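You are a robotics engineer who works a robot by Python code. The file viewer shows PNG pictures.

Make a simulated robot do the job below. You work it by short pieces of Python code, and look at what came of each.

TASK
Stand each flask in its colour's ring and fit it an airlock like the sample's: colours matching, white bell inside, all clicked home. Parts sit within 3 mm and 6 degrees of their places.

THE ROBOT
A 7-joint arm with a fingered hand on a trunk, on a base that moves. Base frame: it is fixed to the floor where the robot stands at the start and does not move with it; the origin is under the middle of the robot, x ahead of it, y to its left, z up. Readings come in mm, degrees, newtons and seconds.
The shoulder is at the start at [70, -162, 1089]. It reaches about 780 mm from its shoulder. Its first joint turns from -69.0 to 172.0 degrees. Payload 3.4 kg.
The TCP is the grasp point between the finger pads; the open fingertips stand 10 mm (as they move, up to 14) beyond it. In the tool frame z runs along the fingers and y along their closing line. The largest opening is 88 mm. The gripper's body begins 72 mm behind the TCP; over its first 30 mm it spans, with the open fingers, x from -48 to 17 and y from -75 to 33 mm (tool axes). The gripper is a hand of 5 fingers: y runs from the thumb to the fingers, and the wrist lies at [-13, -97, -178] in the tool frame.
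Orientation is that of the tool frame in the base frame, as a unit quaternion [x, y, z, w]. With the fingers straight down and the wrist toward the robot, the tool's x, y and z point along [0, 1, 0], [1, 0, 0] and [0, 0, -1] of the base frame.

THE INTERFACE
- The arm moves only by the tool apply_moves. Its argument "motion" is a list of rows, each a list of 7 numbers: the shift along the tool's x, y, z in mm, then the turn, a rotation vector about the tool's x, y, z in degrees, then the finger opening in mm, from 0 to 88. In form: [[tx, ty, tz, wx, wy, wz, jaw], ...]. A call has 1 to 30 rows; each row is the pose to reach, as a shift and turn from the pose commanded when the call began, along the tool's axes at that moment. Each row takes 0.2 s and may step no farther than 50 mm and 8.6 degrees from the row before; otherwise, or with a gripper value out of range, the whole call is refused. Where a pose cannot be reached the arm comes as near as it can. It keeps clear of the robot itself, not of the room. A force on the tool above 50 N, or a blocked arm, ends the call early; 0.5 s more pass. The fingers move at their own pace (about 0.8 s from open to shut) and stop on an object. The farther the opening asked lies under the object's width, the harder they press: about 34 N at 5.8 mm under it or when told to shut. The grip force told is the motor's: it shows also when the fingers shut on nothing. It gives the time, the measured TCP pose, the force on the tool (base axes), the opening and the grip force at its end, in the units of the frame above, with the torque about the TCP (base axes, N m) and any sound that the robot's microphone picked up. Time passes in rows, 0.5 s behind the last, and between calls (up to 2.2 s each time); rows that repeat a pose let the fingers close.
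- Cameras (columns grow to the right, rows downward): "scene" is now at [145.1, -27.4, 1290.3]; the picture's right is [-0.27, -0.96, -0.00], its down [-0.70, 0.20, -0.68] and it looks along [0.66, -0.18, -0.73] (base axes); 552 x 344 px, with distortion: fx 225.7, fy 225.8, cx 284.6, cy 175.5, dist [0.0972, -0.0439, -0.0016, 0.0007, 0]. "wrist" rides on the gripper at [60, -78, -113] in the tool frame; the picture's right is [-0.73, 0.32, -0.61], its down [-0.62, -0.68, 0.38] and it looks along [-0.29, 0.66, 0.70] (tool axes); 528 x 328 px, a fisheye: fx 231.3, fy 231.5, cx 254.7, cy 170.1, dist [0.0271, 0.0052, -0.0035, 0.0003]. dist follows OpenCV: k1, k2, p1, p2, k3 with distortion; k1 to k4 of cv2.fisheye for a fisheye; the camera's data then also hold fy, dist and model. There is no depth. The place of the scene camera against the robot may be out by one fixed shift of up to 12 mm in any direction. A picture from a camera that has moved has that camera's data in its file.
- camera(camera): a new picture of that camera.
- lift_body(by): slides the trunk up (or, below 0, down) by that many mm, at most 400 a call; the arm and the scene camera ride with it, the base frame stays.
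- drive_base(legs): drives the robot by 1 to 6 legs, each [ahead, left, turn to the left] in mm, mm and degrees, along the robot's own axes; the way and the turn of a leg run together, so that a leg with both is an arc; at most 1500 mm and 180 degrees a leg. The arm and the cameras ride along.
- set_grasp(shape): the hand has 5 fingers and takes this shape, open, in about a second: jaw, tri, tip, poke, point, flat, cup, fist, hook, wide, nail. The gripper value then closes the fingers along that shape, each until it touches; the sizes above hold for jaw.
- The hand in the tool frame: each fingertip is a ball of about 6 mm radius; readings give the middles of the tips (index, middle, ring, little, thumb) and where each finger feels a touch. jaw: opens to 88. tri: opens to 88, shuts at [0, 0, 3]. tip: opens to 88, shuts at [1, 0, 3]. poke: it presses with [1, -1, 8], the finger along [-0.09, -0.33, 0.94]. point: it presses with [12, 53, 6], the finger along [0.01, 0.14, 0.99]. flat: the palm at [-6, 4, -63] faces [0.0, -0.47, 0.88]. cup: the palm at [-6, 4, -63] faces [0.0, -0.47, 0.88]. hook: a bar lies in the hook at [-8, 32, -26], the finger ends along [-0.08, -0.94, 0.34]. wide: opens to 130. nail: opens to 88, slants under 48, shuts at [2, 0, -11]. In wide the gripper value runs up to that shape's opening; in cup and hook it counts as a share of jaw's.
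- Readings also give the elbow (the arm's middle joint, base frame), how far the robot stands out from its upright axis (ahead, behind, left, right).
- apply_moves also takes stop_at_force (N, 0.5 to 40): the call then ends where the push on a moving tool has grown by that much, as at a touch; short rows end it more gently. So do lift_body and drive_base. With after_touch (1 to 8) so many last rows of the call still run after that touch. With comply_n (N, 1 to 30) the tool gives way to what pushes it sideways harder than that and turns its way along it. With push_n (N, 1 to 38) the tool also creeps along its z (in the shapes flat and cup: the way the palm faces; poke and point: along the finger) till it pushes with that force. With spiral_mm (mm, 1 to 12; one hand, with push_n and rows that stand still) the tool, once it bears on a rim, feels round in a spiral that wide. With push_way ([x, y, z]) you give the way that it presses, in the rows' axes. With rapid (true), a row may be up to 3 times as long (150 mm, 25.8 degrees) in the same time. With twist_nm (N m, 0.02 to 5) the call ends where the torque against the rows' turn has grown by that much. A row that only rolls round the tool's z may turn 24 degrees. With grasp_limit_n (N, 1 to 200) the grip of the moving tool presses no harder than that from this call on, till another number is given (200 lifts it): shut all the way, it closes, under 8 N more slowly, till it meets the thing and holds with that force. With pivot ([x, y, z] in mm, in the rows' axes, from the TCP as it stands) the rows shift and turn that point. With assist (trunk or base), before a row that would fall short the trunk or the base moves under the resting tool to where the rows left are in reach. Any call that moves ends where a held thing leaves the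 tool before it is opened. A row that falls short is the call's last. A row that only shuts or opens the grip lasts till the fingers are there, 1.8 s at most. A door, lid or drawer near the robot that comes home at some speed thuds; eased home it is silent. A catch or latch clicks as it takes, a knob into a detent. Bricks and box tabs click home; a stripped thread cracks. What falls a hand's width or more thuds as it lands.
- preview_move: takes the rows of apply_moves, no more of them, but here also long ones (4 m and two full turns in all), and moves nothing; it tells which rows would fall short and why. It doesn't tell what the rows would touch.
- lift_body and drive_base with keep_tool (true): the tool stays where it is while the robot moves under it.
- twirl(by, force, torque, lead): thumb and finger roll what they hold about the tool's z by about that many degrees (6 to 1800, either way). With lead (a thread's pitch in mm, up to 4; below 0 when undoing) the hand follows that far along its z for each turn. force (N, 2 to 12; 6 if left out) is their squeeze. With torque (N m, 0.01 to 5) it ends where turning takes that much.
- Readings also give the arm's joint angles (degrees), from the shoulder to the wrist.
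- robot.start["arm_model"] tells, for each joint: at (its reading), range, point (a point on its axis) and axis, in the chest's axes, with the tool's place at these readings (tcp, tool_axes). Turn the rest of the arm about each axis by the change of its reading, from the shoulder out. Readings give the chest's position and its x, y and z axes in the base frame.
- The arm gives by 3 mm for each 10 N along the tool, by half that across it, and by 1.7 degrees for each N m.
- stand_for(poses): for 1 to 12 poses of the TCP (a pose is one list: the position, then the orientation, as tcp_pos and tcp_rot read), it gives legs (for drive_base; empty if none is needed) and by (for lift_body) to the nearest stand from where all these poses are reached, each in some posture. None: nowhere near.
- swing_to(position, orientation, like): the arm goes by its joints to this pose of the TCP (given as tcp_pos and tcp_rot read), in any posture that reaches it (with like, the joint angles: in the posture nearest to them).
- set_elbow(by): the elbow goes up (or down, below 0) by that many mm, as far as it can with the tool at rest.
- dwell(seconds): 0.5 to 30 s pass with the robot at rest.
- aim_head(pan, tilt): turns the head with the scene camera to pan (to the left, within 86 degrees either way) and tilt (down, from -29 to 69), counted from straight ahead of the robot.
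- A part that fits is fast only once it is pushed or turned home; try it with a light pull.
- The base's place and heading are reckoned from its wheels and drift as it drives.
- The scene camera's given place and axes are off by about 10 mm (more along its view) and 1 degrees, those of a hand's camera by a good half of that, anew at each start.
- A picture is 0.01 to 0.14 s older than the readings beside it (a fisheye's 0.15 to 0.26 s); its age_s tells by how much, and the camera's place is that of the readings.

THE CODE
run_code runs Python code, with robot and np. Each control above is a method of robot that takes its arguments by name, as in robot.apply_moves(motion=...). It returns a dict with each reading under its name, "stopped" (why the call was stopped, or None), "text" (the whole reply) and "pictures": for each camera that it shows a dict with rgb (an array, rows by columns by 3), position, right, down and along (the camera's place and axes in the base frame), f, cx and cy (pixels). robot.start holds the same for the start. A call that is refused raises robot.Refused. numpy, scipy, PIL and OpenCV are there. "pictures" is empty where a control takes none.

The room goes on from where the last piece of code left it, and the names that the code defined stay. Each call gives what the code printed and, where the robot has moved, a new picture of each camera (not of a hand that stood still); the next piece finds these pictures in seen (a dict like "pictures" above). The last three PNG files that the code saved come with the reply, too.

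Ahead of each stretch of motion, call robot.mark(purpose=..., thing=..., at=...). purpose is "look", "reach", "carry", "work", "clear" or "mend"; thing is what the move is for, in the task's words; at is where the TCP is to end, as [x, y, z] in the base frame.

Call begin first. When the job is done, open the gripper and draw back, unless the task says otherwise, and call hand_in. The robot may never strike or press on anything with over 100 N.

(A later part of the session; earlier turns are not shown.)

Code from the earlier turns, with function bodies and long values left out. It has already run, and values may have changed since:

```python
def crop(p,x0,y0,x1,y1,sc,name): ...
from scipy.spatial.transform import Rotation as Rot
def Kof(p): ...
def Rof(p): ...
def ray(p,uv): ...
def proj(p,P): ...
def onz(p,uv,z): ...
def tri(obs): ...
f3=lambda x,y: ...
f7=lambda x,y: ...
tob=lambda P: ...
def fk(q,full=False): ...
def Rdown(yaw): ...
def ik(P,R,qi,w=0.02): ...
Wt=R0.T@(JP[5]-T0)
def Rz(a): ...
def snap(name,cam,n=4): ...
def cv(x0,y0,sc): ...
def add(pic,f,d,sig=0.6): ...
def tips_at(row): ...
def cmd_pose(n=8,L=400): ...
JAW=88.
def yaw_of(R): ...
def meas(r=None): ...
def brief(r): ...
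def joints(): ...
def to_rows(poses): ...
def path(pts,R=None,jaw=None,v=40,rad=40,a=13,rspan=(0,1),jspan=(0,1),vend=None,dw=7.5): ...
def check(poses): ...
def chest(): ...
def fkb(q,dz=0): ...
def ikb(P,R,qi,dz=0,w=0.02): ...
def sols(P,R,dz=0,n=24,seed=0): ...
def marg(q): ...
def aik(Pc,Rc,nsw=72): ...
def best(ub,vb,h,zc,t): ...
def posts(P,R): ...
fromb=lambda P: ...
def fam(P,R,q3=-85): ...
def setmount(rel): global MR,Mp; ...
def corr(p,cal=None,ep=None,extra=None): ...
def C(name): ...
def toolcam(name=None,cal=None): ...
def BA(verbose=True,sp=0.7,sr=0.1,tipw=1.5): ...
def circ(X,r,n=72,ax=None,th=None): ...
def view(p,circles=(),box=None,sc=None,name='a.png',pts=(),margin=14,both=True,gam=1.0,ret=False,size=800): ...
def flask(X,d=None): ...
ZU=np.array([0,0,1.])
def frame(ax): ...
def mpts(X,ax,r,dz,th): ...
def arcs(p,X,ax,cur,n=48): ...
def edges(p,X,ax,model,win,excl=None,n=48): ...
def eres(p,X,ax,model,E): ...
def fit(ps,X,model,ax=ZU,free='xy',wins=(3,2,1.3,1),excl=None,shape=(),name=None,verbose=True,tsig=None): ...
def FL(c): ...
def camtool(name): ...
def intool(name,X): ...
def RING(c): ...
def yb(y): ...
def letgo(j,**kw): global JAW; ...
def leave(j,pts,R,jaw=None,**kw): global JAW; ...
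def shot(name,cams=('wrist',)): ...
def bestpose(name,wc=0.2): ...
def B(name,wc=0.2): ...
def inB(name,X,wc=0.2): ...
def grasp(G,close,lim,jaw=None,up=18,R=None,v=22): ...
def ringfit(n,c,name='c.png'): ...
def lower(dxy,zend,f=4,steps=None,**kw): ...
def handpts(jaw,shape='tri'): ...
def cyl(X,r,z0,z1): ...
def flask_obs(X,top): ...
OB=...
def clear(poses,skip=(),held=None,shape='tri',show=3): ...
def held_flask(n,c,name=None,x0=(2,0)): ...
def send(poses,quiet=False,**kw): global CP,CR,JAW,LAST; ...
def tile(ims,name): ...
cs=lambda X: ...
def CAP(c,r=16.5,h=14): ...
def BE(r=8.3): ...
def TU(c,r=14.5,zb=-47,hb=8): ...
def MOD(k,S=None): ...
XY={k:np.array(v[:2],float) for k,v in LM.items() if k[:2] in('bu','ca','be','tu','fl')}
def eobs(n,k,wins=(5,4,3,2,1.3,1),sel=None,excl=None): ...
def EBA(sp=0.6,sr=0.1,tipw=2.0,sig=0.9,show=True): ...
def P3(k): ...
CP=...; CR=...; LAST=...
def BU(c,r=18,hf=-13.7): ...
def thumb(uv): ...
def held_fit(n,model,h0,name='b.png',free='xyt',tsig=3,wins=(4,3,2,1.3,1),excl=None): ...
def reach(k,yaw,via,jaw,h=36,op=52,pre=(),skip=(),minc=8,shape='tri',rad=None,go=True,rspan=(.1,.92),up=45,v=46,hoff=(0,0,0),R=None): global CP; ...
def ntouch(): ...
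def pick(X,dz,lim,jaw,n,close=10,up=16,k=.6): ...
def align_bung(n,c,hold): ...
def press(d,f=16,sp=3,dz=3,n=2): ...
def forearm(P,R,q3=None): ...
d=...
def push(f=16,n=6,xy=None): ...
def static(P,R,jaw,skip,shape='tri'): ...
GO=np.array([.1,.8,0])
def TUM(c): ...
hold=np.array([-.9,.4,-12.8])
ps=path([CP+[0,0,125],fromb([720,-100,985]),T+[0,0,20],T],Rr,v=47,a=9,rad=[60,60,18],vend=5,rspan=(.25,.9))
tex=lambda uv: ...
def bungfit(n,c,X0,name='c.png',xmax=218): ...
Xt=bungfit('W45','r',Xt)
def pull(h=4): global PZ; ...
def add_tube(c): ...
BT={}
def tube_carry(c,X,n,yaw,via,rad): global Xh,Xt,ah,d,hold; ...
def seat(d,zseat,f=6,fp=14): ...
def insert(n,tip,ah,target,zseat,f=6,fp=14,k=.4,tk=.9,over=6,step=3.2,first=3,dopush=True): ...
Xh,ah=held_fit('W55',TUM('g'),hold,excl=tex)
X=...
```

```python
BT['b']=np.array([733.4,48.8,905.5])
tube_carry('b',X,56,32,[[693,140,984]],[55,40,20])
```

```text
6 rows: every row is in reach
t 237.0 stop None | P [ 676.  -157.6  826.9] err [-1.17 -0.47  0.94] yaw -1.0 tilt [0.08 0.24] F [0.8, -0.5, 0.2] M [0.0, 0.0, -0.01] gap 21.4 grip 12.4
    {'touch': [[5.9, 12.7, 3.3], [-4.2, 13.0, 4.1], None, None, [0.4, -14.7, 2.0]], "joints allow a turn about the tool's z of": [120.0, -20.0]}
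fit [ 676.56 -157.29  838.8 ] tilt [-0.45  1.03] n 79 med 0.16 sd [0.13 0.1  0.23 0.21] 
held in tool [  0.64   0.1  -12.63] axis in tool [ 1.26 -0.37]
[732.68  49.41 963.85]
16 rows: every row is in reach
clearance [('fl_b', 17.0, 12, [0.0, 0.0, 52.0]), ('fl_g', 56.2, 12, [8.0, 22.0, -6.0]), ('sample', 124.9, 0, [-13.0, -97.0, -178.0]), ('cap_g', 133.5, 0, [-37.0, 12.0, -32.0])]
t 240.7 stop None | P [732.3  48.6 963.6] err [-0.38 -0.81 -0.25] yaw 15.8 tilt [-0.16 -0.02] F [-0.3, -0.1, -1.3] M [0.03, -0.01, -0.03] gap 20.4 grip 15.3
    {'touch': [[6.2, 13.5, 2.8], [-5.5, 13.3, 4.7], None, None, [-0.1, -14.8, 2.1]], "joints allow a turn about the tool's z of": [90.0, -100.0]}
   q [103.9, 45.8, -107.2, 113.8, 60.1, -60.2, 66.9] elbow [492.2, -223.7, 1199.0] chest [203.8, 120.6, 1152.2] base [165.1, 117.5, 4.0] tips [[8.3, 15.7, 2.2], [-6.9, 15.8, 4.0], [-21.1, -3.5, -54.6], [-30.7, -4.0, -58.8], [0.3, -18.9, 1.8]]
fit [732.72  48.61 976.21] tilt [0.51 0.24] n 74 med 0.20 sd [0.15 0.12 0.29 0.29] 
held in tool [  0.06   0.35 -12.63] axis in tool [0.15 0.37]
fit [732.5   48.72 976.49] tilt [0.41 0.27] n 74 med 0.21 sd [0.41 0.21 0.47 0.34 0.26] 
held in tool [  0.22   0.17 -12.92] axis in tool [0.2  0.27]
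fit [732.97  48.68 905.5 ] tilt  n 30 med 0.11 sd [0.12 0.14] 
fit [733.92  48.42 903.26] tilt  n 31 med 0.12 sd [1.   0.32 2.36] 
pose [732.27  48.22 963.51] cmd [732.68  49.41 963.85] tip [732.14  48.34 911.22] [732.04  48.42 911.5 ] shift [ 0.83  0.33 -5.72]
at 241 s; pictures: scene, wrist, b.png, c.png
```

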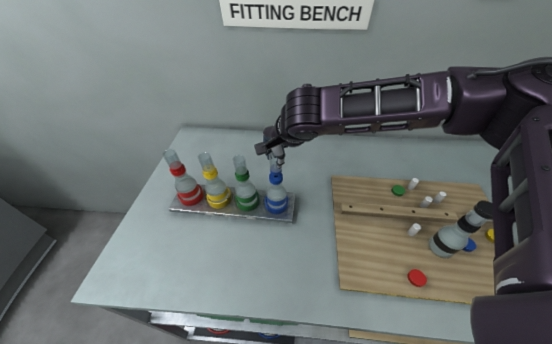

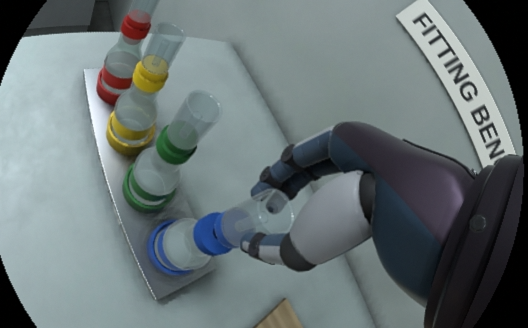

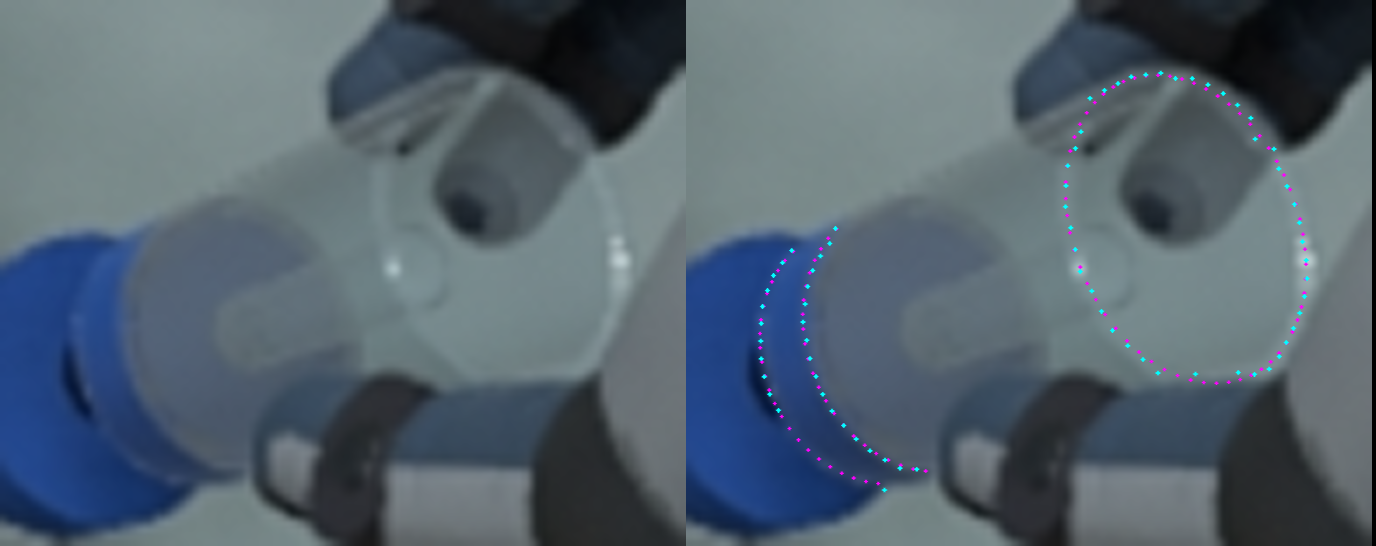

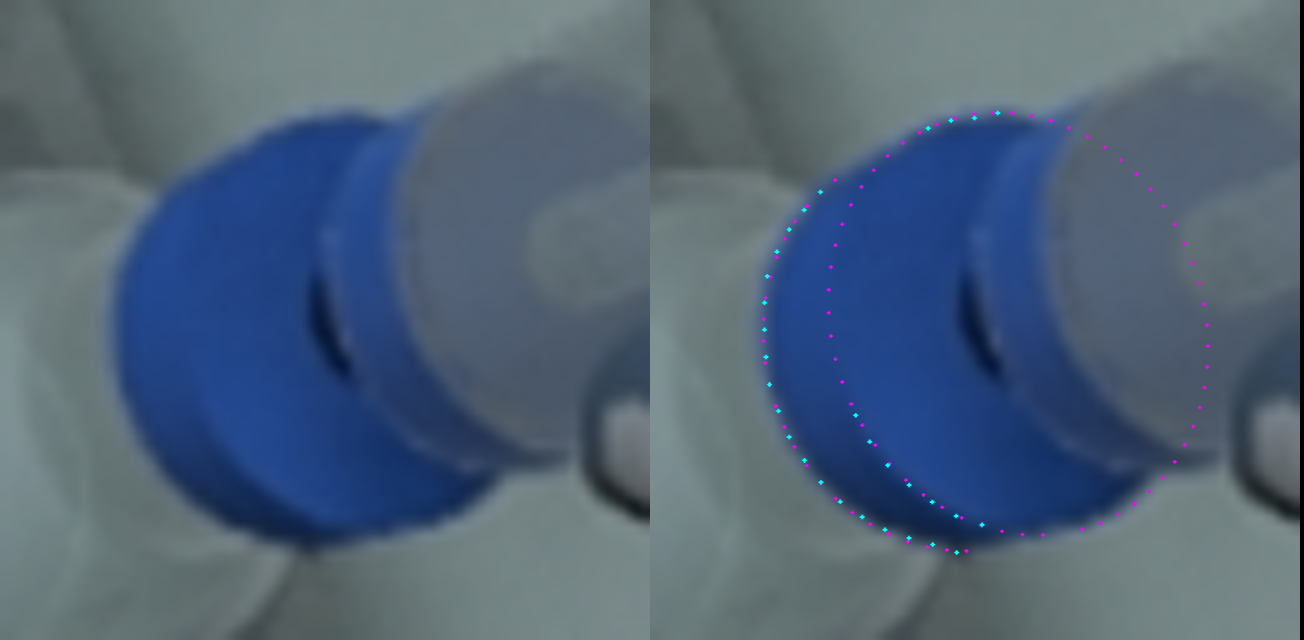

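```python
robot.mark(purpose='work',thing='blue airlock tube',at=[733,49,944])
h=insert('W58',Xh-ah*65,ah,Xt+[.2,0,0],944.3,tk=0);shot('59');Xh,ah=held_fit('W59',TUM('b'),hold,excl=tex,name=None)
TT={}
for c,ns in[('r',['W50','W51','W54','W55']),('y',['W54','W55','W58','W59']),('g',['W58','W59'])]:
    TT[c],a,_=fit([B(n) for n in ns],[*XY['rg_'+c],957],TUM(c),free='xyzt',wins=(5,4,3,2,1.3,1),name='a.png' if c=='g' else None)
X0=np.array([608.9,-402.7,838.]);cs=[circ(X0,13.8),circ(X0-[0,0,43],3.7),circ(X0-[0,0,15],3.7)]
X1=np.array([656.1,-240.5,838.]);cs1=[circ(X1,13.8),circ(X1-[0,0,43],3.7),circ(X1-[0,0,15],3.7)]
tile([view(B('W42'),cs,ret=True,both=False,size=600,margin=8),view(B('W38'),cs,ret=True,both=False,size=600,margin=8),view(B('W52'),cs1,ret=True,both=False,size=600,margin=8)],'b.png')
X2=P3('be3');tile([view(B(n),[circ(X2,8.8),circ(X2-[0,0,36],8.8)],ret=True,both=False,size=500,margin=6) for n in['W16','W20','W48']],'c.png')
```

```text
shift [ 0.87 -0.14] turn [ 0. -0.  0.]
t 243.5 stop stopped in row 10: the force on the tool changed by as much as was asked; the commanded pose now lies on the row's line, as far along as the tool got | P [732.9  50.  944.4] err [-0.58  0.65  1.53] yaw 16.0 tilt [-0.07 -0.09] F [0.7, -0.8, 2.3] M [0.01, 0.0, 0.01] gap 19.7 grip 15.6
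    {'touch': [[5.6, 12.4, 4.1], [-6.2, 13.1, 3.3], None, None, [0.0, -15.5, 2.2]], "joints allow a turn about the tool's z of": [100.0, -100.0], 'heard': 'snap', 'stopped in row 10': "the force on the tool changed by as much as was asked; the commanded pose now lies on the row's line, as far along as the tool got"}
z 944.4 expected 944.3 HEARD snap
fit [734.86  49.45 956.75] tilt [1.2  0.16] n 69 med 0.30 sd [0.18 0.14 0.41 0.4 ] 
held in tool [ -0.37   1.15 -12.63] axis in tool [-0.16  1.17]
fit [807.99 295.43 959.13] tilt [-0.97  0.92] n 255 med 0.38 sd [0.23 0.19 0.22 0.24 0.25] 
fit [782.59 214.19 958.16] tilt [-0.13  0.18] n 209 med 0.36 sd [0.28 0.17 0.24 0.28 0.26] 
fit [753.7  131.69 962.8 ] tilt [ 4.04 -2.59] n 104 med 0.32 sd [0.4  0.19 0.37 0.34 0.3 ]
at 243 s; pictures: scene, wrist, a.png, b.png, c.png
```

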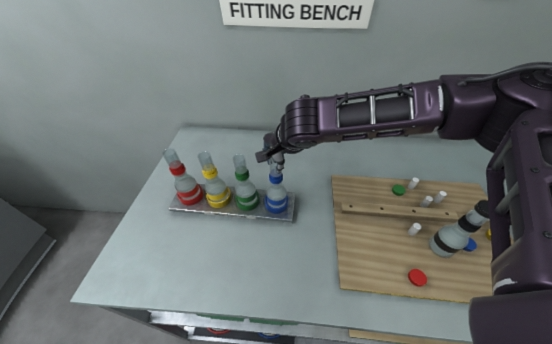

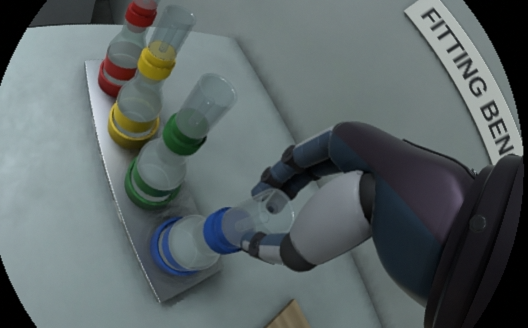

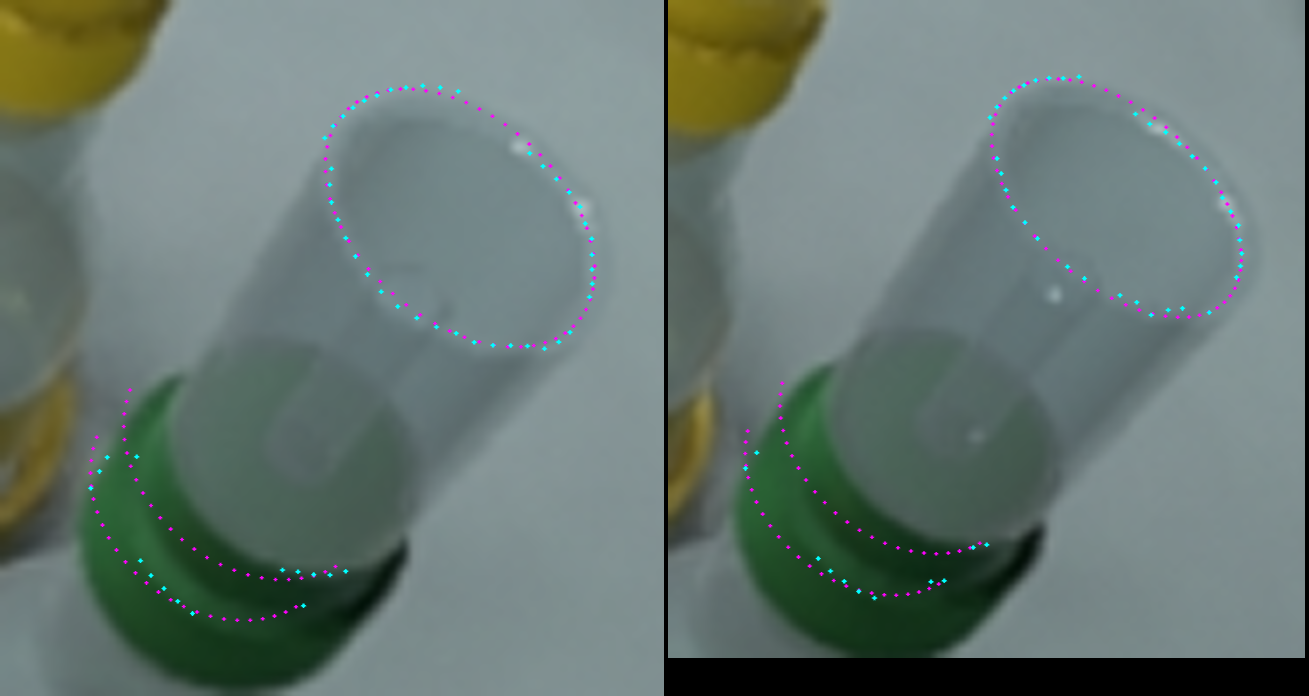

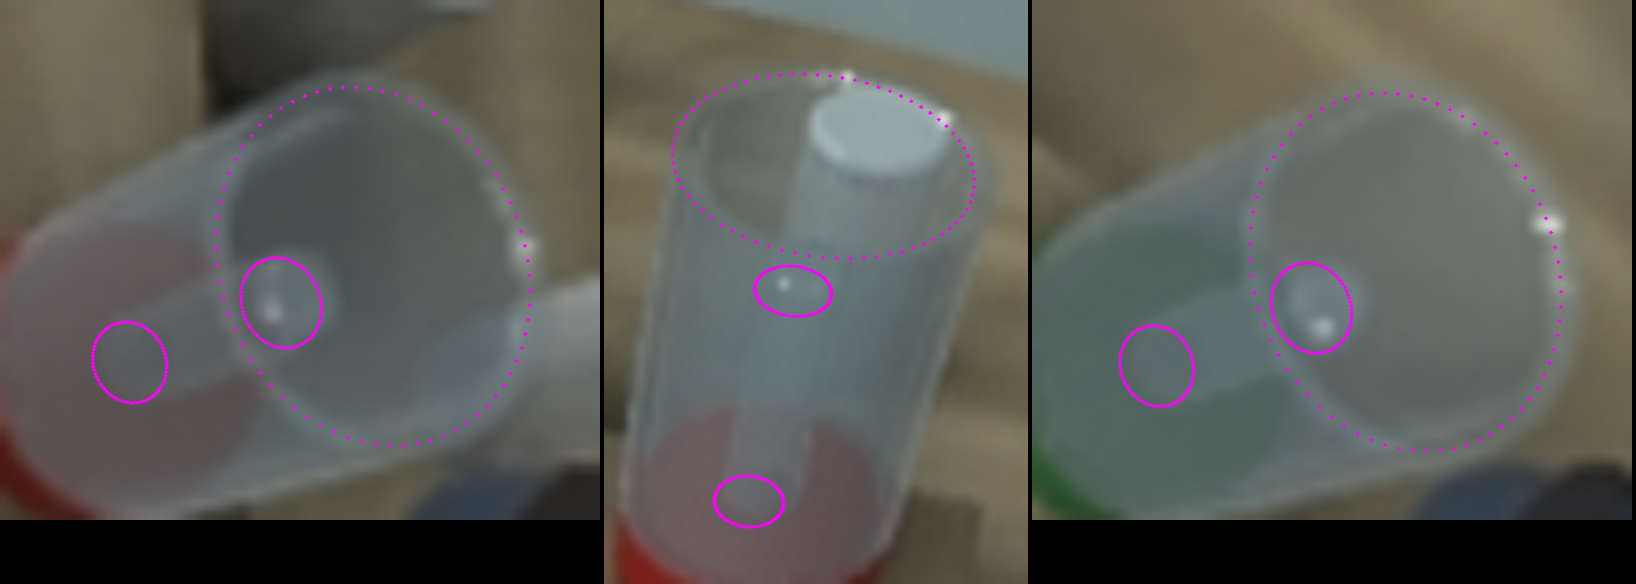

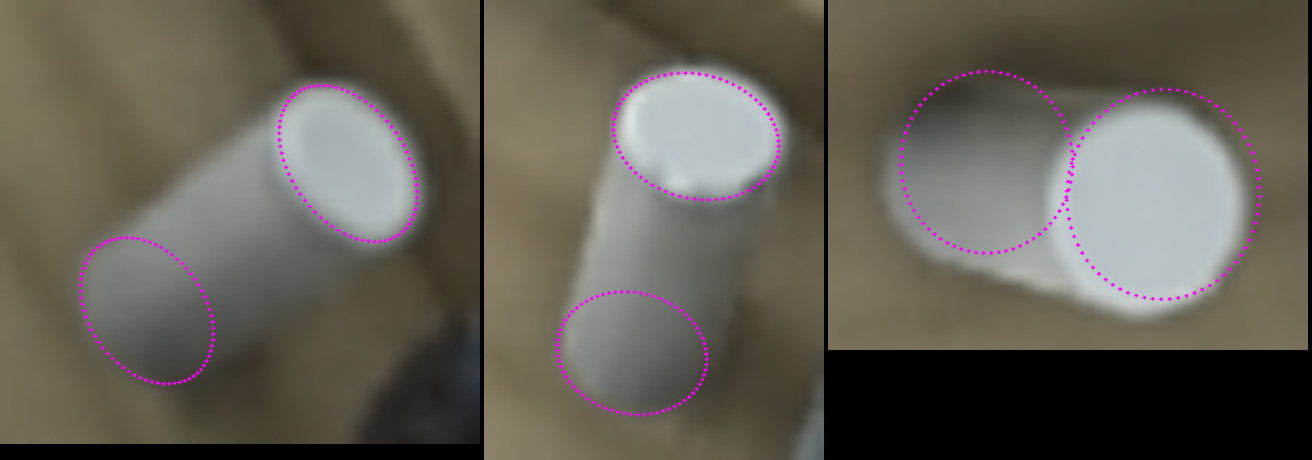

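```python
add_tube('b')
OB['rack']=[cyl(fromb([696.5,v,0]),15,767,787) for v in range(-225,50,10)]
def Rl(yaw,ly=0,lx=0): return yb(yaw)@Rot.from_euler('yx',[ly,lx],degrees=True).as_matrix()
print('wrist offset with ly=-20',Rl(16.2,-20).T[2],Rl(16.2,-20)@Wt,Rl(16.2)@Wt)
def search(k,dz,jaw,skip,lys=(0,-10,-20,10,20),lxs=(0,),q3=-110,top=5,ys=range(-90,76,10)):
    out=[]
    for ly in lys:
      for lx in lxs:
        for y in ys:
            R=Rl(y,ly,lx);P=P3(k)+[0,0,dz-3]-R@[0,0,3];c=static(P,R,jaw,[k]+skip)
            if c[0]<3: continue
            fa=forearm(P,R,q3)
            if fa is None or marg(fa[1])<6 or fa[1][3]<52: continue
            out.append((min(c[0],fa[0]*.7,25)-.25*abs(ly)-.4*abs(lx),y,ly,lx,c,fa[0],fa[1].astype(int).tolist()))
    print(k)
    for o in sorted(out,key=lambda o:-o[0])[:top]: print('  ',o)
search('be1',-3,30,[],lys=(0,));search('be4',-3,30,['be1']);search('be2',-3,30,['be1','be4']);search('be3',-3,30,['be1','be4','be2'],lys=(-15,-20,-25,-30),top=8)
```

```text
wrist offset with ly=-20 [ 0.   -0.34 -0.94] [-96.86  48.96 171.36] [-96.86 -12.6  177.77]
be1
   (21.63, 30, 0, 0, (25, 'cap_g'), 30.9, [76, 71, -110, 52, 146, -33, -59])
   (18.2, -20, 0, 0, (19, 'cap_g'), 26.0, [80, 73, -111, 75, 54, -36, 70])
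   (18.2, 20, 0, 0, (27, 'be2'), 26.0, [77, 73, -110, 60, 129, -25, -36])
   (17.0, -30, 0, 0, (17, 'cap_g'), 32.2, [81, 72, -111, 75, 51, -44, 82])
   (15.959999999999999, 10, 0, 0, (27, 'be2'), 22.8, [78, 75, -110, 65, 104, -21, -4])
be4
   (17.0, 10, 0, 0, (17, 'sample'), 27.4, [77, 84, -111, 68, 121, -20, -24])
   (15.5, 0, 10, 0, (18, 'rack'), 33.8, [75, 83, -111, 64, 137, -20, -26])
   (15.5, 10, 10, 0, (18, 'rack'), 44.3, [72, 81, -110, 56, 154, -30, -50])
   (14.0, 30, 0, 0, (14, 'sample'), 46.1, [72, 79, -109, 53, 154, -36, -71])
   (13.0, -90, 0, 0, (13, 'be2'), 44.7, [80, 66, -111, 63, 64, -75, 121])
be2
   (11.5, -80, 10, 0, (14, 'rack'), 31.2, [80, 75, -111, 90, 48, -73, 137])
   (11.0, -70, 0, 0, (11, 'rack'), 36.6, [80, 73, -109, 86, 51, -73, 119])
   (9.0, -60, 0, 0, (9, 'rack'), 29.2, [81, 76, -111, 89, 47, -68, 113])
   (8.5, 70, -10, 0, (11, 'sample'), 37.3, [74, 79, -109, 57, 156, -49, -109])
   (8.5, -70, 10, 0, (11, 'rack'), 21.1, [79, 78, -110, 92, 43, -67, 130])
be3
   (13.0, 10, -20, 0, (18, 'rack'), 57.2, [75, 92, -115, 121, 14, -52, 72])
   (12.75, 20, -25, 0, (19, 'rack'), 58.8, [66, 93, -108, 122, 8, -49, 66])
   (12.25, 0, -15, 0, (16, 'sample'), 55.6, [68, 92, -106, 120, 19, -55, 79])
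   (12.0, 20, -20, 0, (17, 'sample'), 46.1, [66, 95, -106, 120, 12, -42, 65])
   (11.5, 20, -30, 0, (19, 'rack'), 70.3, [72, 91, -115, 123, 4, -56, 67])
   (11.0, 0, -20, 0, (16, 'rack'), 65.0, [76, 89, -114, 121, 18, -62, 79])
   (10.75, 30, -25, 0, (17, 'sample'), 47.3, [68, 96, -111, 120, 5, -38, 60])
   (10.25, 10, -15, 0, (14, 'sample'), 44.9, [72, 94, -111, 119, 18, -46, 71])
at 243 s; pictures: none, as the robot has not moved
```

```python
robot.mark(purpose='reach',thing='white bell',at=[723,-374,803])
if reach('be1',-22,[[740,100,965],[797,-150,885]],32,h=30,op=46,skip=('fl_b',),rspan=(.1,.85),rad=[25,70,35],up=42):
    shot('60',('wrist','scene'))
    def BEM(r=8.8): return [(r,0,'far','light',-.05),(r,0,'near','light',.05),(r,-36,'near','step',.15)]
    X,_,_=fit(B('W60'),P3('be1'),BEM()[:2],free='xy',wins=(5,4,3,2,1.3,1));print(bestpose('W60')[0],CP)
    fit(B('W60'),X,BEM(),free='xy',shape=[((0,1,2),0),(2,1)],name='b.png')
    clear([(X-CR@GO+[0,0,-3],CR,30)],skip=('be1',));print(forearm(X+[0,0,-3],CR))
```

```text
17 rows: every row is in reach
clearance [('be1', 23.1, 16, [7.0, 22.0, 3.0]), ('fl_g', 39.2, 0, [9.0, 39.0, -20.0]), ('be2', 44.7, 16, [0.0, -22.0, 2.0])]
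t 248.8 stop None | P [ 721.5 -373.7  835.7] err [-1.06  0.09  0.71] yaw -38.0 tilt [-0.31  0.11] F [-0.2, 0.4, 0.3] M [0.03, 0.01, -0.01] gap 32.2 grip 0.0
    {"joints allow a turn about the tool's z of": [70.0, -20.0]}
   q [88.4, 76.0, -113.9, 79.3, 55.8, -42.2, 69.0] elbow [365.5, -322.3, 1133.4] chest [203.4, 119.0, 1150.1] base [165.1, 117.5, 4.0] tips [[7.7, 21.7, 3.2], [-7.5, 21.5, 3.1], [-20.7, -5.5, -47.1], [-30.1, -6.1, -52.6], [0.2, -22.6, 1.7]]
fit [ 723.32 -374.35  804.99] tilt  n 47 med 0.18 sd [0.1  0.12] 
[ 722.14 -374.31  835.67] [ 722.56 -373.79  834.99]
fit [ 723.43 -374.38  804.99] tilt  n 67 med 0.12 sd [0.09 0.1  0.07 0.4 ] [(np.float64(8.93), 0), (np.float64(8.93), 0), (np.float64(8.93), np.float64(-35.54))]
clearance [('cap_g', 18.1, 0, [0.0, -21.0, 2.0]), ('be2', 34.6, 0, [1.0, -27.0, -14.0]), ('be4', 39.8, 0, [-37.0, 12.0, -32.0])]
(27.5, array([  82.,   73., -113.,   75.,   53.,  -37.,   74.]))
at 249 s; pictures: scene, wrist, b.png
```

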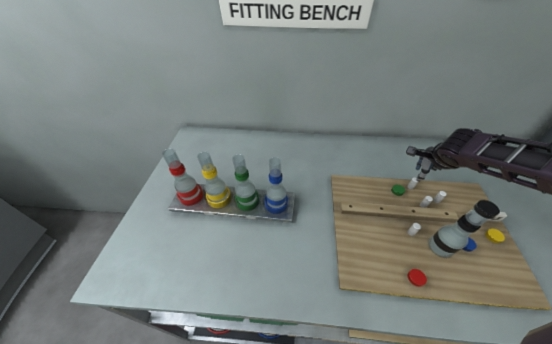

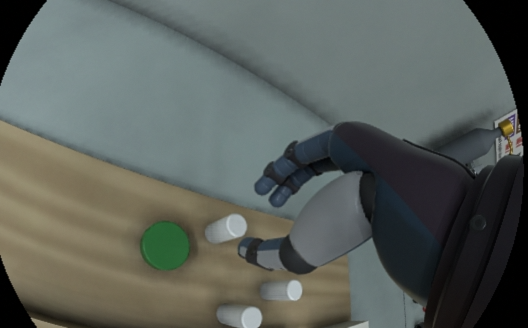

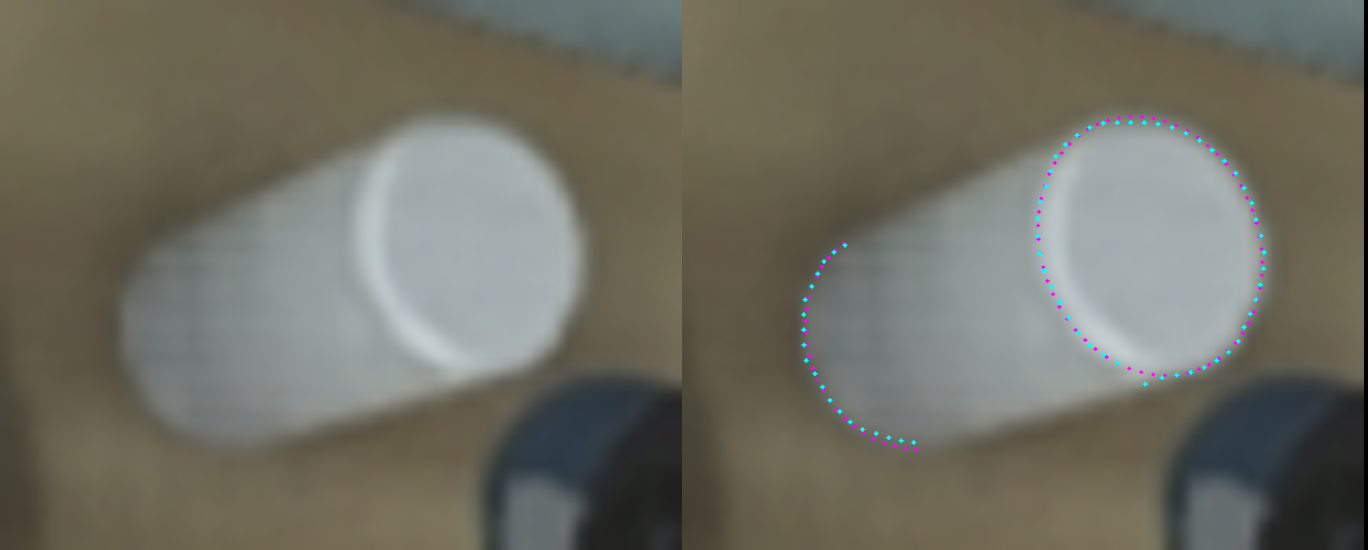

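```python
def BEM(r=8.9): return [(r,0,'far','light',-.05),(r,0,'near','light',.05),(r,-35.6,'near','step',.15)]
pick(X,-2.6,8,30,'W60',close=0,up=14);joints();shot('61')
bex=lambda uv:uv[1]>222 and uv[0]>244
P,R=bestpose('W61');Xh,ah=held_fit('W61',BEM(),R.T@([*(P+R@[0,1,0])[:2],805]-P),excl=bex);hold=inB('W61',Xh)
view(B('W61'),[],box=[205,165,315,265],sc=8,both=False,name='a.png')
```

```text
5 rows: every row is in reach
t 251.9 stop None | P [ 723.2 -372.8  802.6] err [0.26 0.75 0.21] yaw -37.9 tilt [-0.36  0.21] F [1.1, 0.3, -0.9] M [0.01, 0.03, 0.01] gap 10.7 grip 5.6
    {'touch': [[4.8, 6.1, 3.8], [-4.3, 6.9, 2.5], None, None, [1.1, -8.7, 2.0]], "joints allow a turn about the tool's z of": [60.0, -10.0]}
   q [86.1, 72.8, -118.2, 75.5, 54.5, -36.6, 73.6] elbow [378.9, -315.0, 1121.7] chest [202.5, 120.1, 1148.6] base [165.1, 117.5, 4.0] tips [[8.1, 8.6, 2.9], [-7.6, 10.2, 2.3], [-21.2, -6.2, -51.2], [-29.3, -8.0, -55.2], [0.1, -13.9, 2.6]]
fit [ 721.89 -374.12  805.  ] tilt [ 0.45 -1.14] n 49 med 0.22 sd [0.23 0.13 0.48 0.35] 
held in tool [-1.38 -0.31 -2.61] axis in tool [-0.63  0.58]
a.png box [205, 165, 315, 265] sc 8
at 252 s; pictures: scene, wrist, b.png, a.png
```

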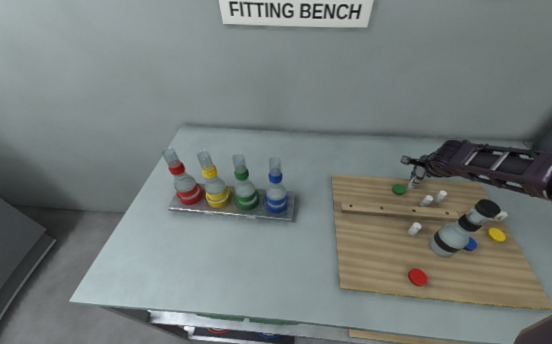

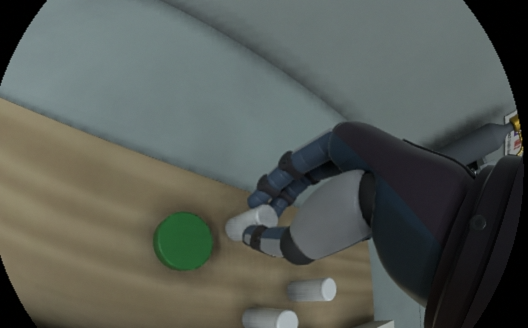

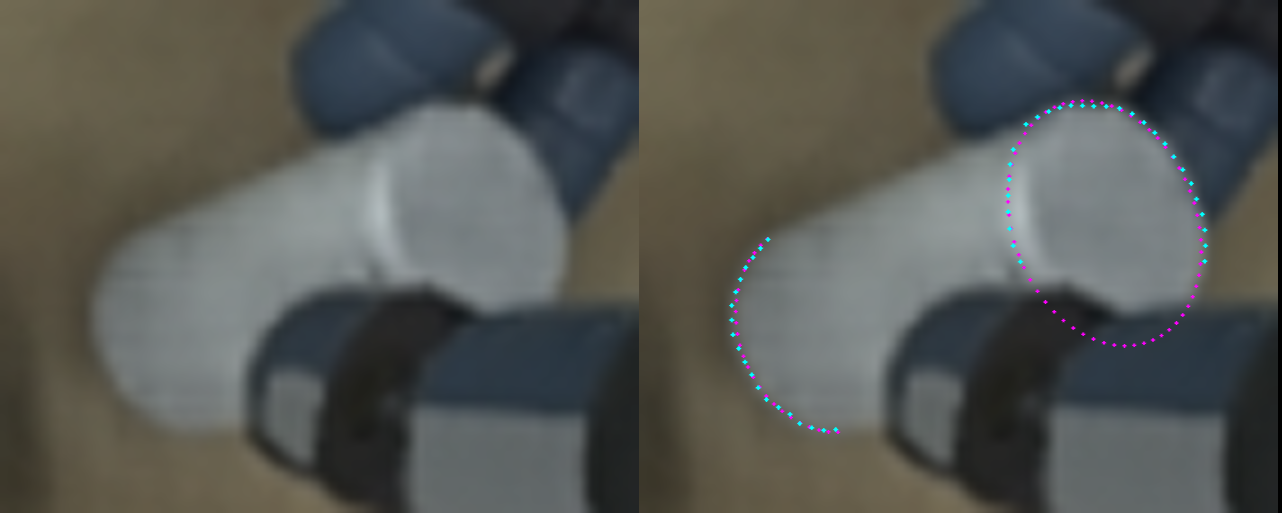

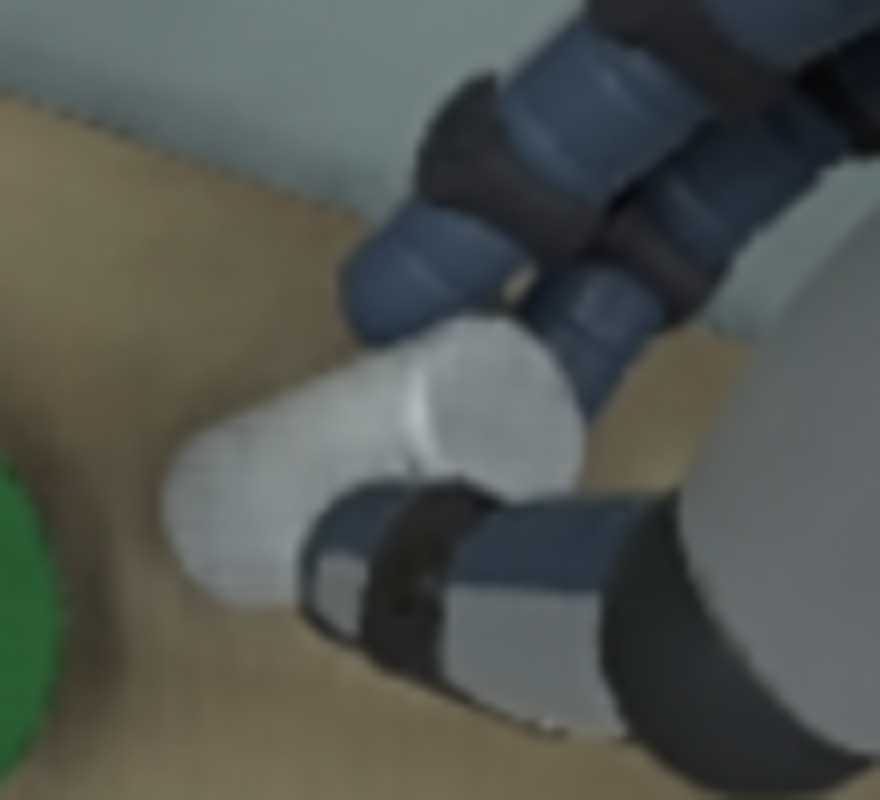

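```python
HE=np.array([[0,0,z,9] for z in(6,15,24)]+[[6*np.cos(a),6*np.sin(a),30,3] for a in np.arange(6)*np.pi/3])
TT={'r':np.array([810.3,296.0,957.3]),'y':np.array([783.7,214.8,957.3]),'g':np.array([759.8,133.,957.3]),'b':np.array([733.6,49.,957.3])}
CN={'r':'red','y':'yellow','g':'green','b':'blue'}
def tubefit(n,c,name='c.png',xmax=228,x0=None):
    ex=lambda uv:(uv[0]>xmax and 205<uv[1]<242) or (uv[0]>238 and uv[1]>222)
    X,_,_=fit(B(n),TT[c] if x0 is None else x0,TUM(c)[:2]+[(18,-65.3,'near',c+'i',.2)],free='xy',excl=ex,name=name,wins=(3,2,1.3,1));return X
def bell_carry(k,c,m,Rr,via,rad,up=130):
    global hold,Xh,ah,Xt,d,ps
    tp=inB(m,Xh-ah*35.6);T=TT[c]+[0,0,8]-Rr@tp;print(T);n=int(m[1:])+1
    ps=path([CP+[0,0,up]]+[fromb(v) for v in via]+[T+[0,0,19],T],Rr,v=47,a=11,rad=rad,vend=4,rspan=(.2,.88))
    robot.mark(purpose='carry',thing='white bell for the %s airlock'%CN[c],at=[float(T[0]),float(T[1]),968])
    if ntouch()>=2 and check(ps) and clear(ps[:-3],skip=(k,),held=HE,show=4)>8:
        send(ps);joints();shot(str(n));m='W%d'%n;OB.pop(k)
        P,R=bestpose(m);Xh,ah,_=fit(B(m),P+R@hold,BEM(),free='xyt',wins=(4,3,2,1.3,1),name='b.png',tsig=3,excl=bex);print(inB(m,Xh))
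        Xt=tubefit(m,c);d=Xt-(Xh-ah*35.6);print('pose',bestpose(m,0)[0],'cmd',CP,'tip',Xh-ah*35.6,'shift',d)
bell_carry('be1','r','W61',yb(46),[[740,130,1016]],[60,70,17])
```

```text
[810.4  297.19 998.29]
26 rows: every row is in reach
clearance [('cap_g', 19.6, 0, [0.0, 0.0, 24.0]), ('fl_r', 23.0, 22, [0.0, 0.0, 24.0]), ('fl_g', 25.8, 15, [3.0, -5.0, 30.0]), ('fl_y', 26.0, 18, [6.0, 0.0, 30.0])]
t 257.5 stop None | P [ 812.7  299.2 1000.8] err [2.3  2.01 2.51] yaw 29.8 tilt [-0.27 -0.24] F [-1.0, 0.0, 1.1] M [-0.03, 0.0, -0.01] gap 9.8 grip 7.9
    {'touch': [[6.0, 6.5, 3.8], [-4.6, 7.1, 3.7], None, None, [0.6, -9.5, 2.3]], "joints allow a turn about the tool's z of": [30.0, -20.0]}
   q [99.9, -1.8, -98.1, 56.5, 79.3, -57.1, 38.6] elbow [549.7, 20.8, 1196.8] chest [203.3, 121.5, 1148.4] base [165.1, 117.5, 4.0] tips [[8.1, 8.6, 2.9], [-7.6, 10.2, 2.3], [-21.2, -2.4, -55.0], [-30.7, -5.0, -59.3], [1.1, -13.2, 1.5]]
fit [ 813.33  298.14 1002.9 ] tilt [1.72 0.04] n 48 med 0.09 sd [0.13 0.12 0.3  0.3 ] 
[-0.74 -0.01 -2.61]
fit [808.42 296.63 957.3 ] tilt  n 65 med 0.27 sd [0.1  0.13] 
pose [ 813.59  299.18 1000.79] cmd [810.4  297.19 998.29] tip [812.26 298.12 967.32] shift [ -3.84  -1.49 -10.02]
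at 258 s; pictures: scene, wrist, b.png, c.png
```

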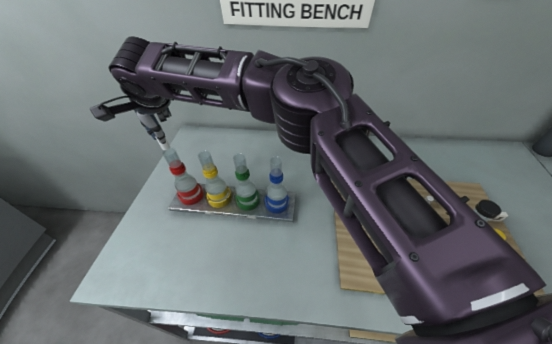

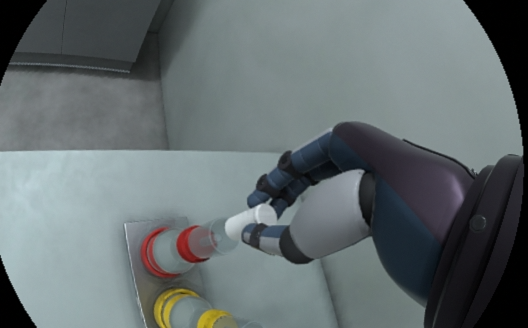

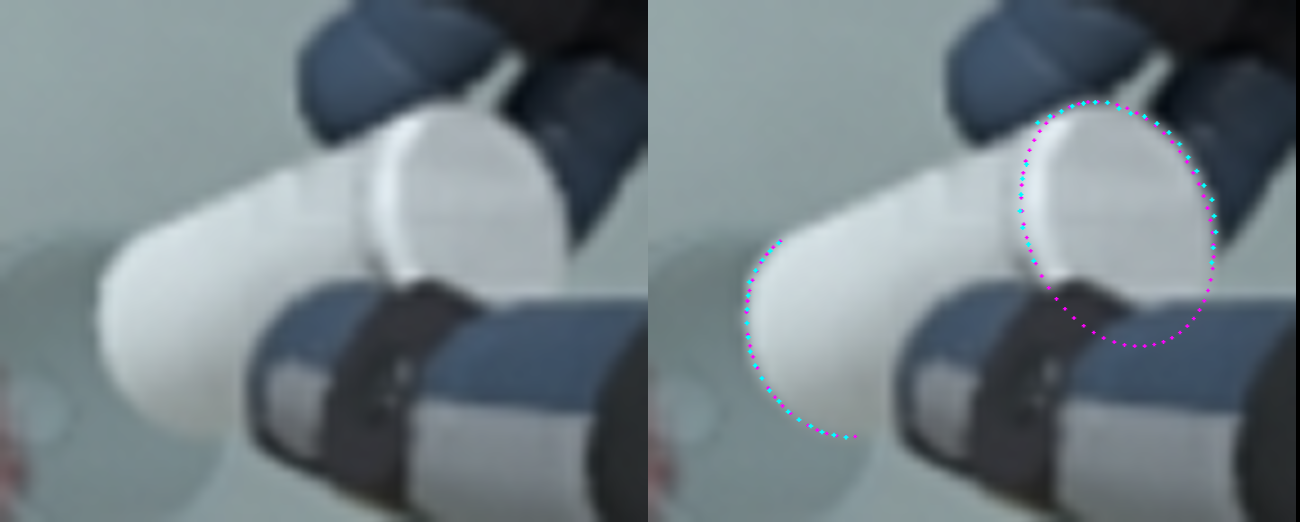

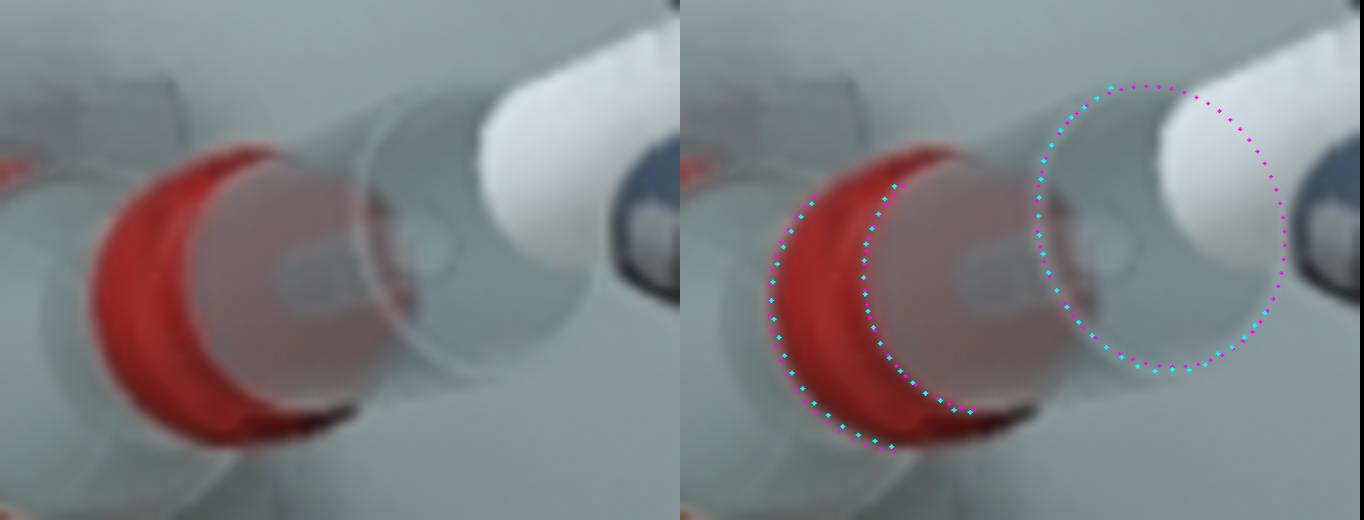

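```python
def bell_in(m,zend=969,k=.4,bias=(0,0)):
    err=bestpose(m,0)[0]-CP;T=CP+[*(d[:2]+k*err[:2]+bias),0];D=CP[2]-zend
    zs=[1.5,4]+list(np.linspace(4,D,int(np.ceil((D-4)/4.5))+1)[1:])
    send([(T-[0,0,z],CR,JAW) for z in zs],stop_at_force=2.5)
bell_in('W62',bias=(.4,0));shot('63')
P,R=bestpose('W63');Xh,ah,_=fit(B('W63'),P+R@hold,BEM()[:2],free='xy',excl=bex);print(inB('W63',Xh))
view(B('W63'),[],box=[175,175,305,275],sc=9,both=False,name='a.png')
Xt=tubefit('W63','r',xmax=400,x0=Xt)
```

```text
t 260.4 stop None | P [807.2 298.5 969.3] err [-1.04  2.01  0.3 ] yaw 30.3 tilt [-0.54 -0.48] F [-0.3, 0.0, 0.3] M [0.03, 0.03, 0.01] gap 9.6 grip 7.5
    {'touch': [[5.8, 5.8, 2.0], [-4.6, 7.5, 3.5], None, None, [-0.1, -8.6, 2.0]], "joints allow a turn about the tool's z of": [40.0, -20.0]}
fit [809.29 296.89 971.82] tilt  n 29 med 0.13 sd [0.12 0.14] 
[-1.35  0.29 -2.61]
a.png box [175, 175, 305, 275] sc 9
fit [809.29 296.68 957.3 ] tilt  n 45 med 0.29 sd [0.15 0.17]
at 260 s; pictures: scene, wrist, a.png, c.png
```

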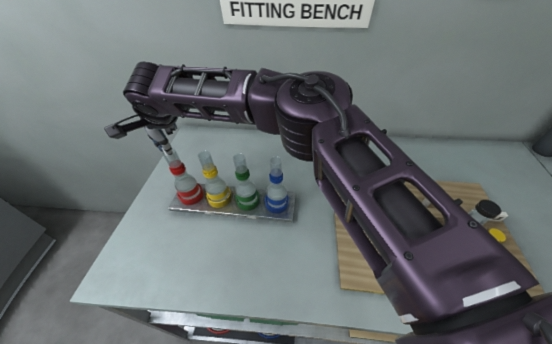

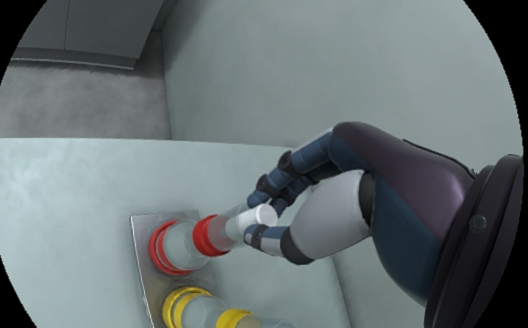

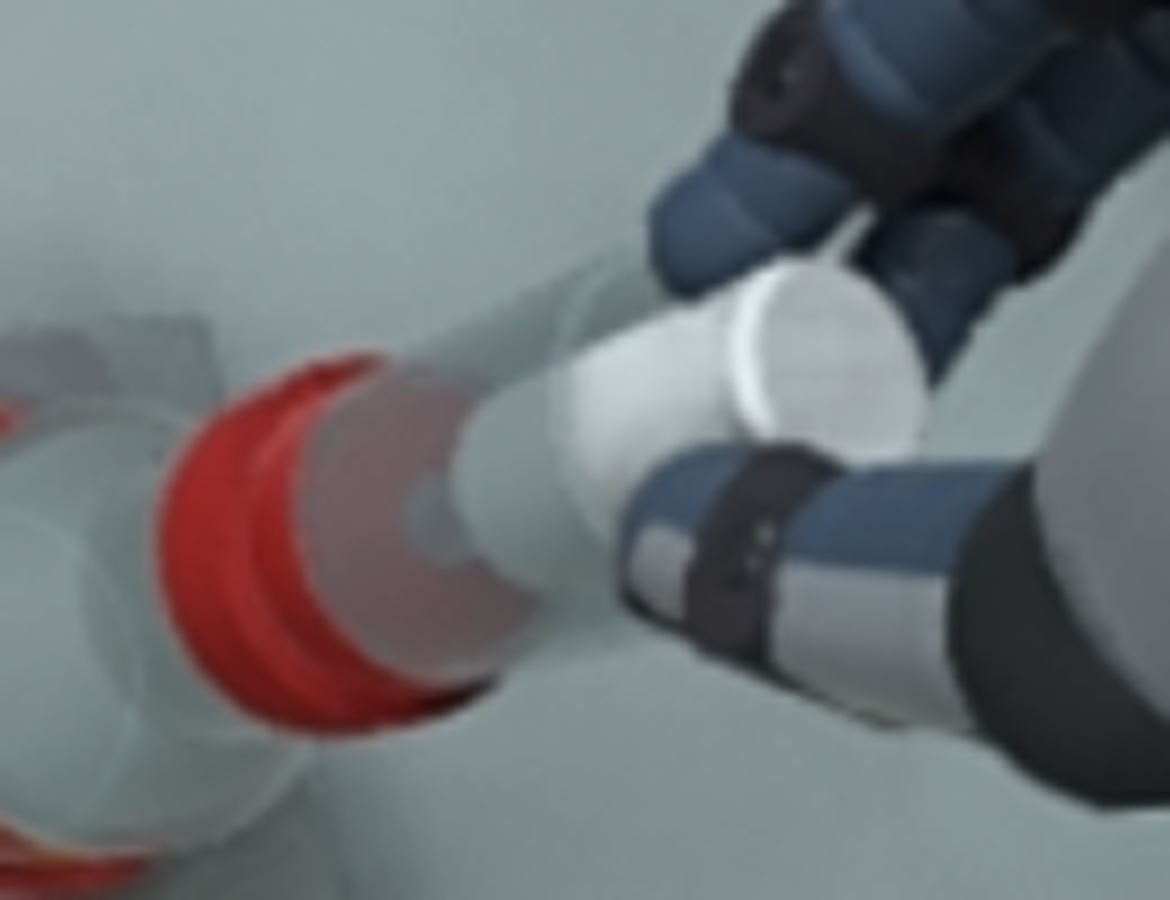

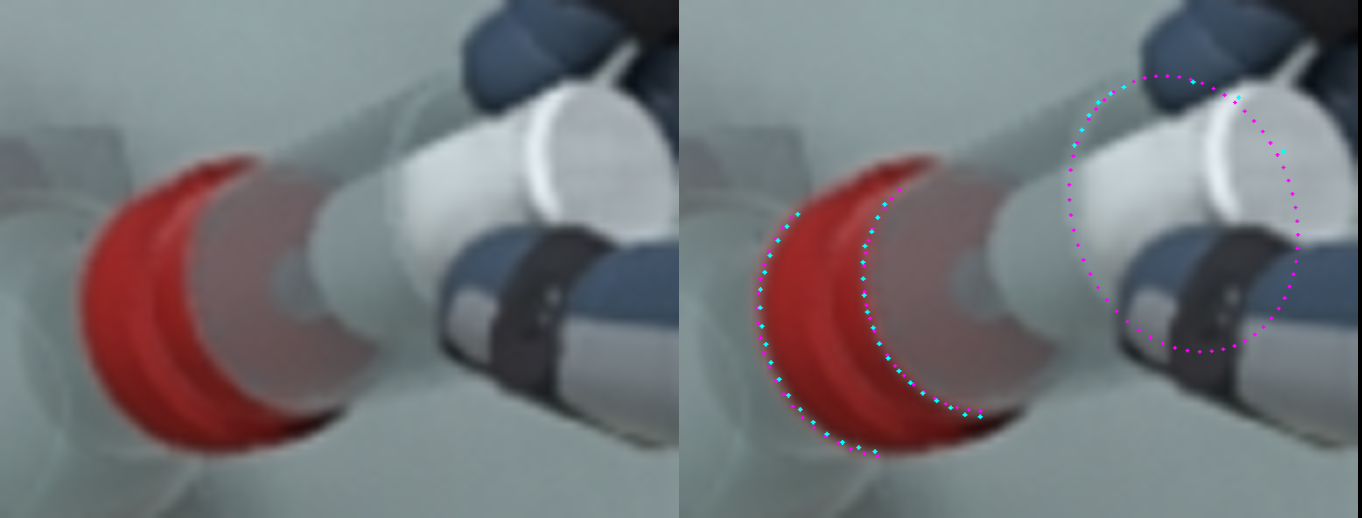

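```python
robot.mark(purpose='clear',thing='white bell in the red airlock',at=[float(x) for x in CP])
send([(CP,CR,32)])
print(LAST['text'])
shot('64',('wrist','scene'))
Xe=np.r_[TT['r'][:2],950]
view(B('W64'),[mpts(TT['r'],ZU,15,0,np.linspace(0,2*np.pi,40)),mpts(Xe,ZU,8.9,0,np.linspace(0,2*np.pi,30)),mpts(Xe,ZU,8.9,-35.6,np.linspace(0,2*np.pi,30))],name='a.png',margin=25)
```

```text
t 262.0 stop None | P [807.1 298.5 969.3] err [-1.14  2.01  0.3 ] yaw 30.3 tilt [-0.54 -0.48] F [-0.5, -0.1, -0.4] M [-0.01, 0.02, -0.02] gap 31.1 grip 0.0
    {'mean force': [-0.1, -0.26, 0.02], "joints allow a turn about the tool's z of": [40.0, -20.0]}
clock: 262.0
tcp_pos: [807.1, 298.5, 969.3]
tcp_rot: [0.498, 0.867, -0.006, -0.002]
contact_force: [-0.5, -0.1, -0.4]
mean force: [-0.1, -0.26, 0.02]
moment: [-0.01, 0.02, -0.02]
finger_gap: 31.1
gripper_force: 0.0
shape: tri
fingertips: [[7.2, 21.9, 4.1], [-6.3, 22.2, 4.1], [-21.1, -5.8, -47.1], [-31.5, -7.2, -51.8], [-0.3, -23.1, 3.7]]
joint angles: [96.9, -0.8, -99.3, 59.1, 75.9, -55.0, 41.3]
elbow: [550.3, 15.8, 1178.4]
joints allow a turn about the tool's z of: [40.0, -20.0]
trunk travel left (down, up): [-633.0, 307.0]
robot x, y, heading: [165.1, 117.5, 4.0]
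stands out: [708.0, 260.0, 261.0, 261.0]
chest position: [203.2, 121.5, 1148.4]
chest axes: [[0.9969, 0.0703, -0.0339], [-0.0704, 0.9975, -0.0008], [0.0338, 0.0032, 0.9994]]
head pan, tilt: [-15.7, 46.9]
a.png box [189, 175, 296, 268] sc 7
at 262 s; pictures: scene, wrist, a.png
```

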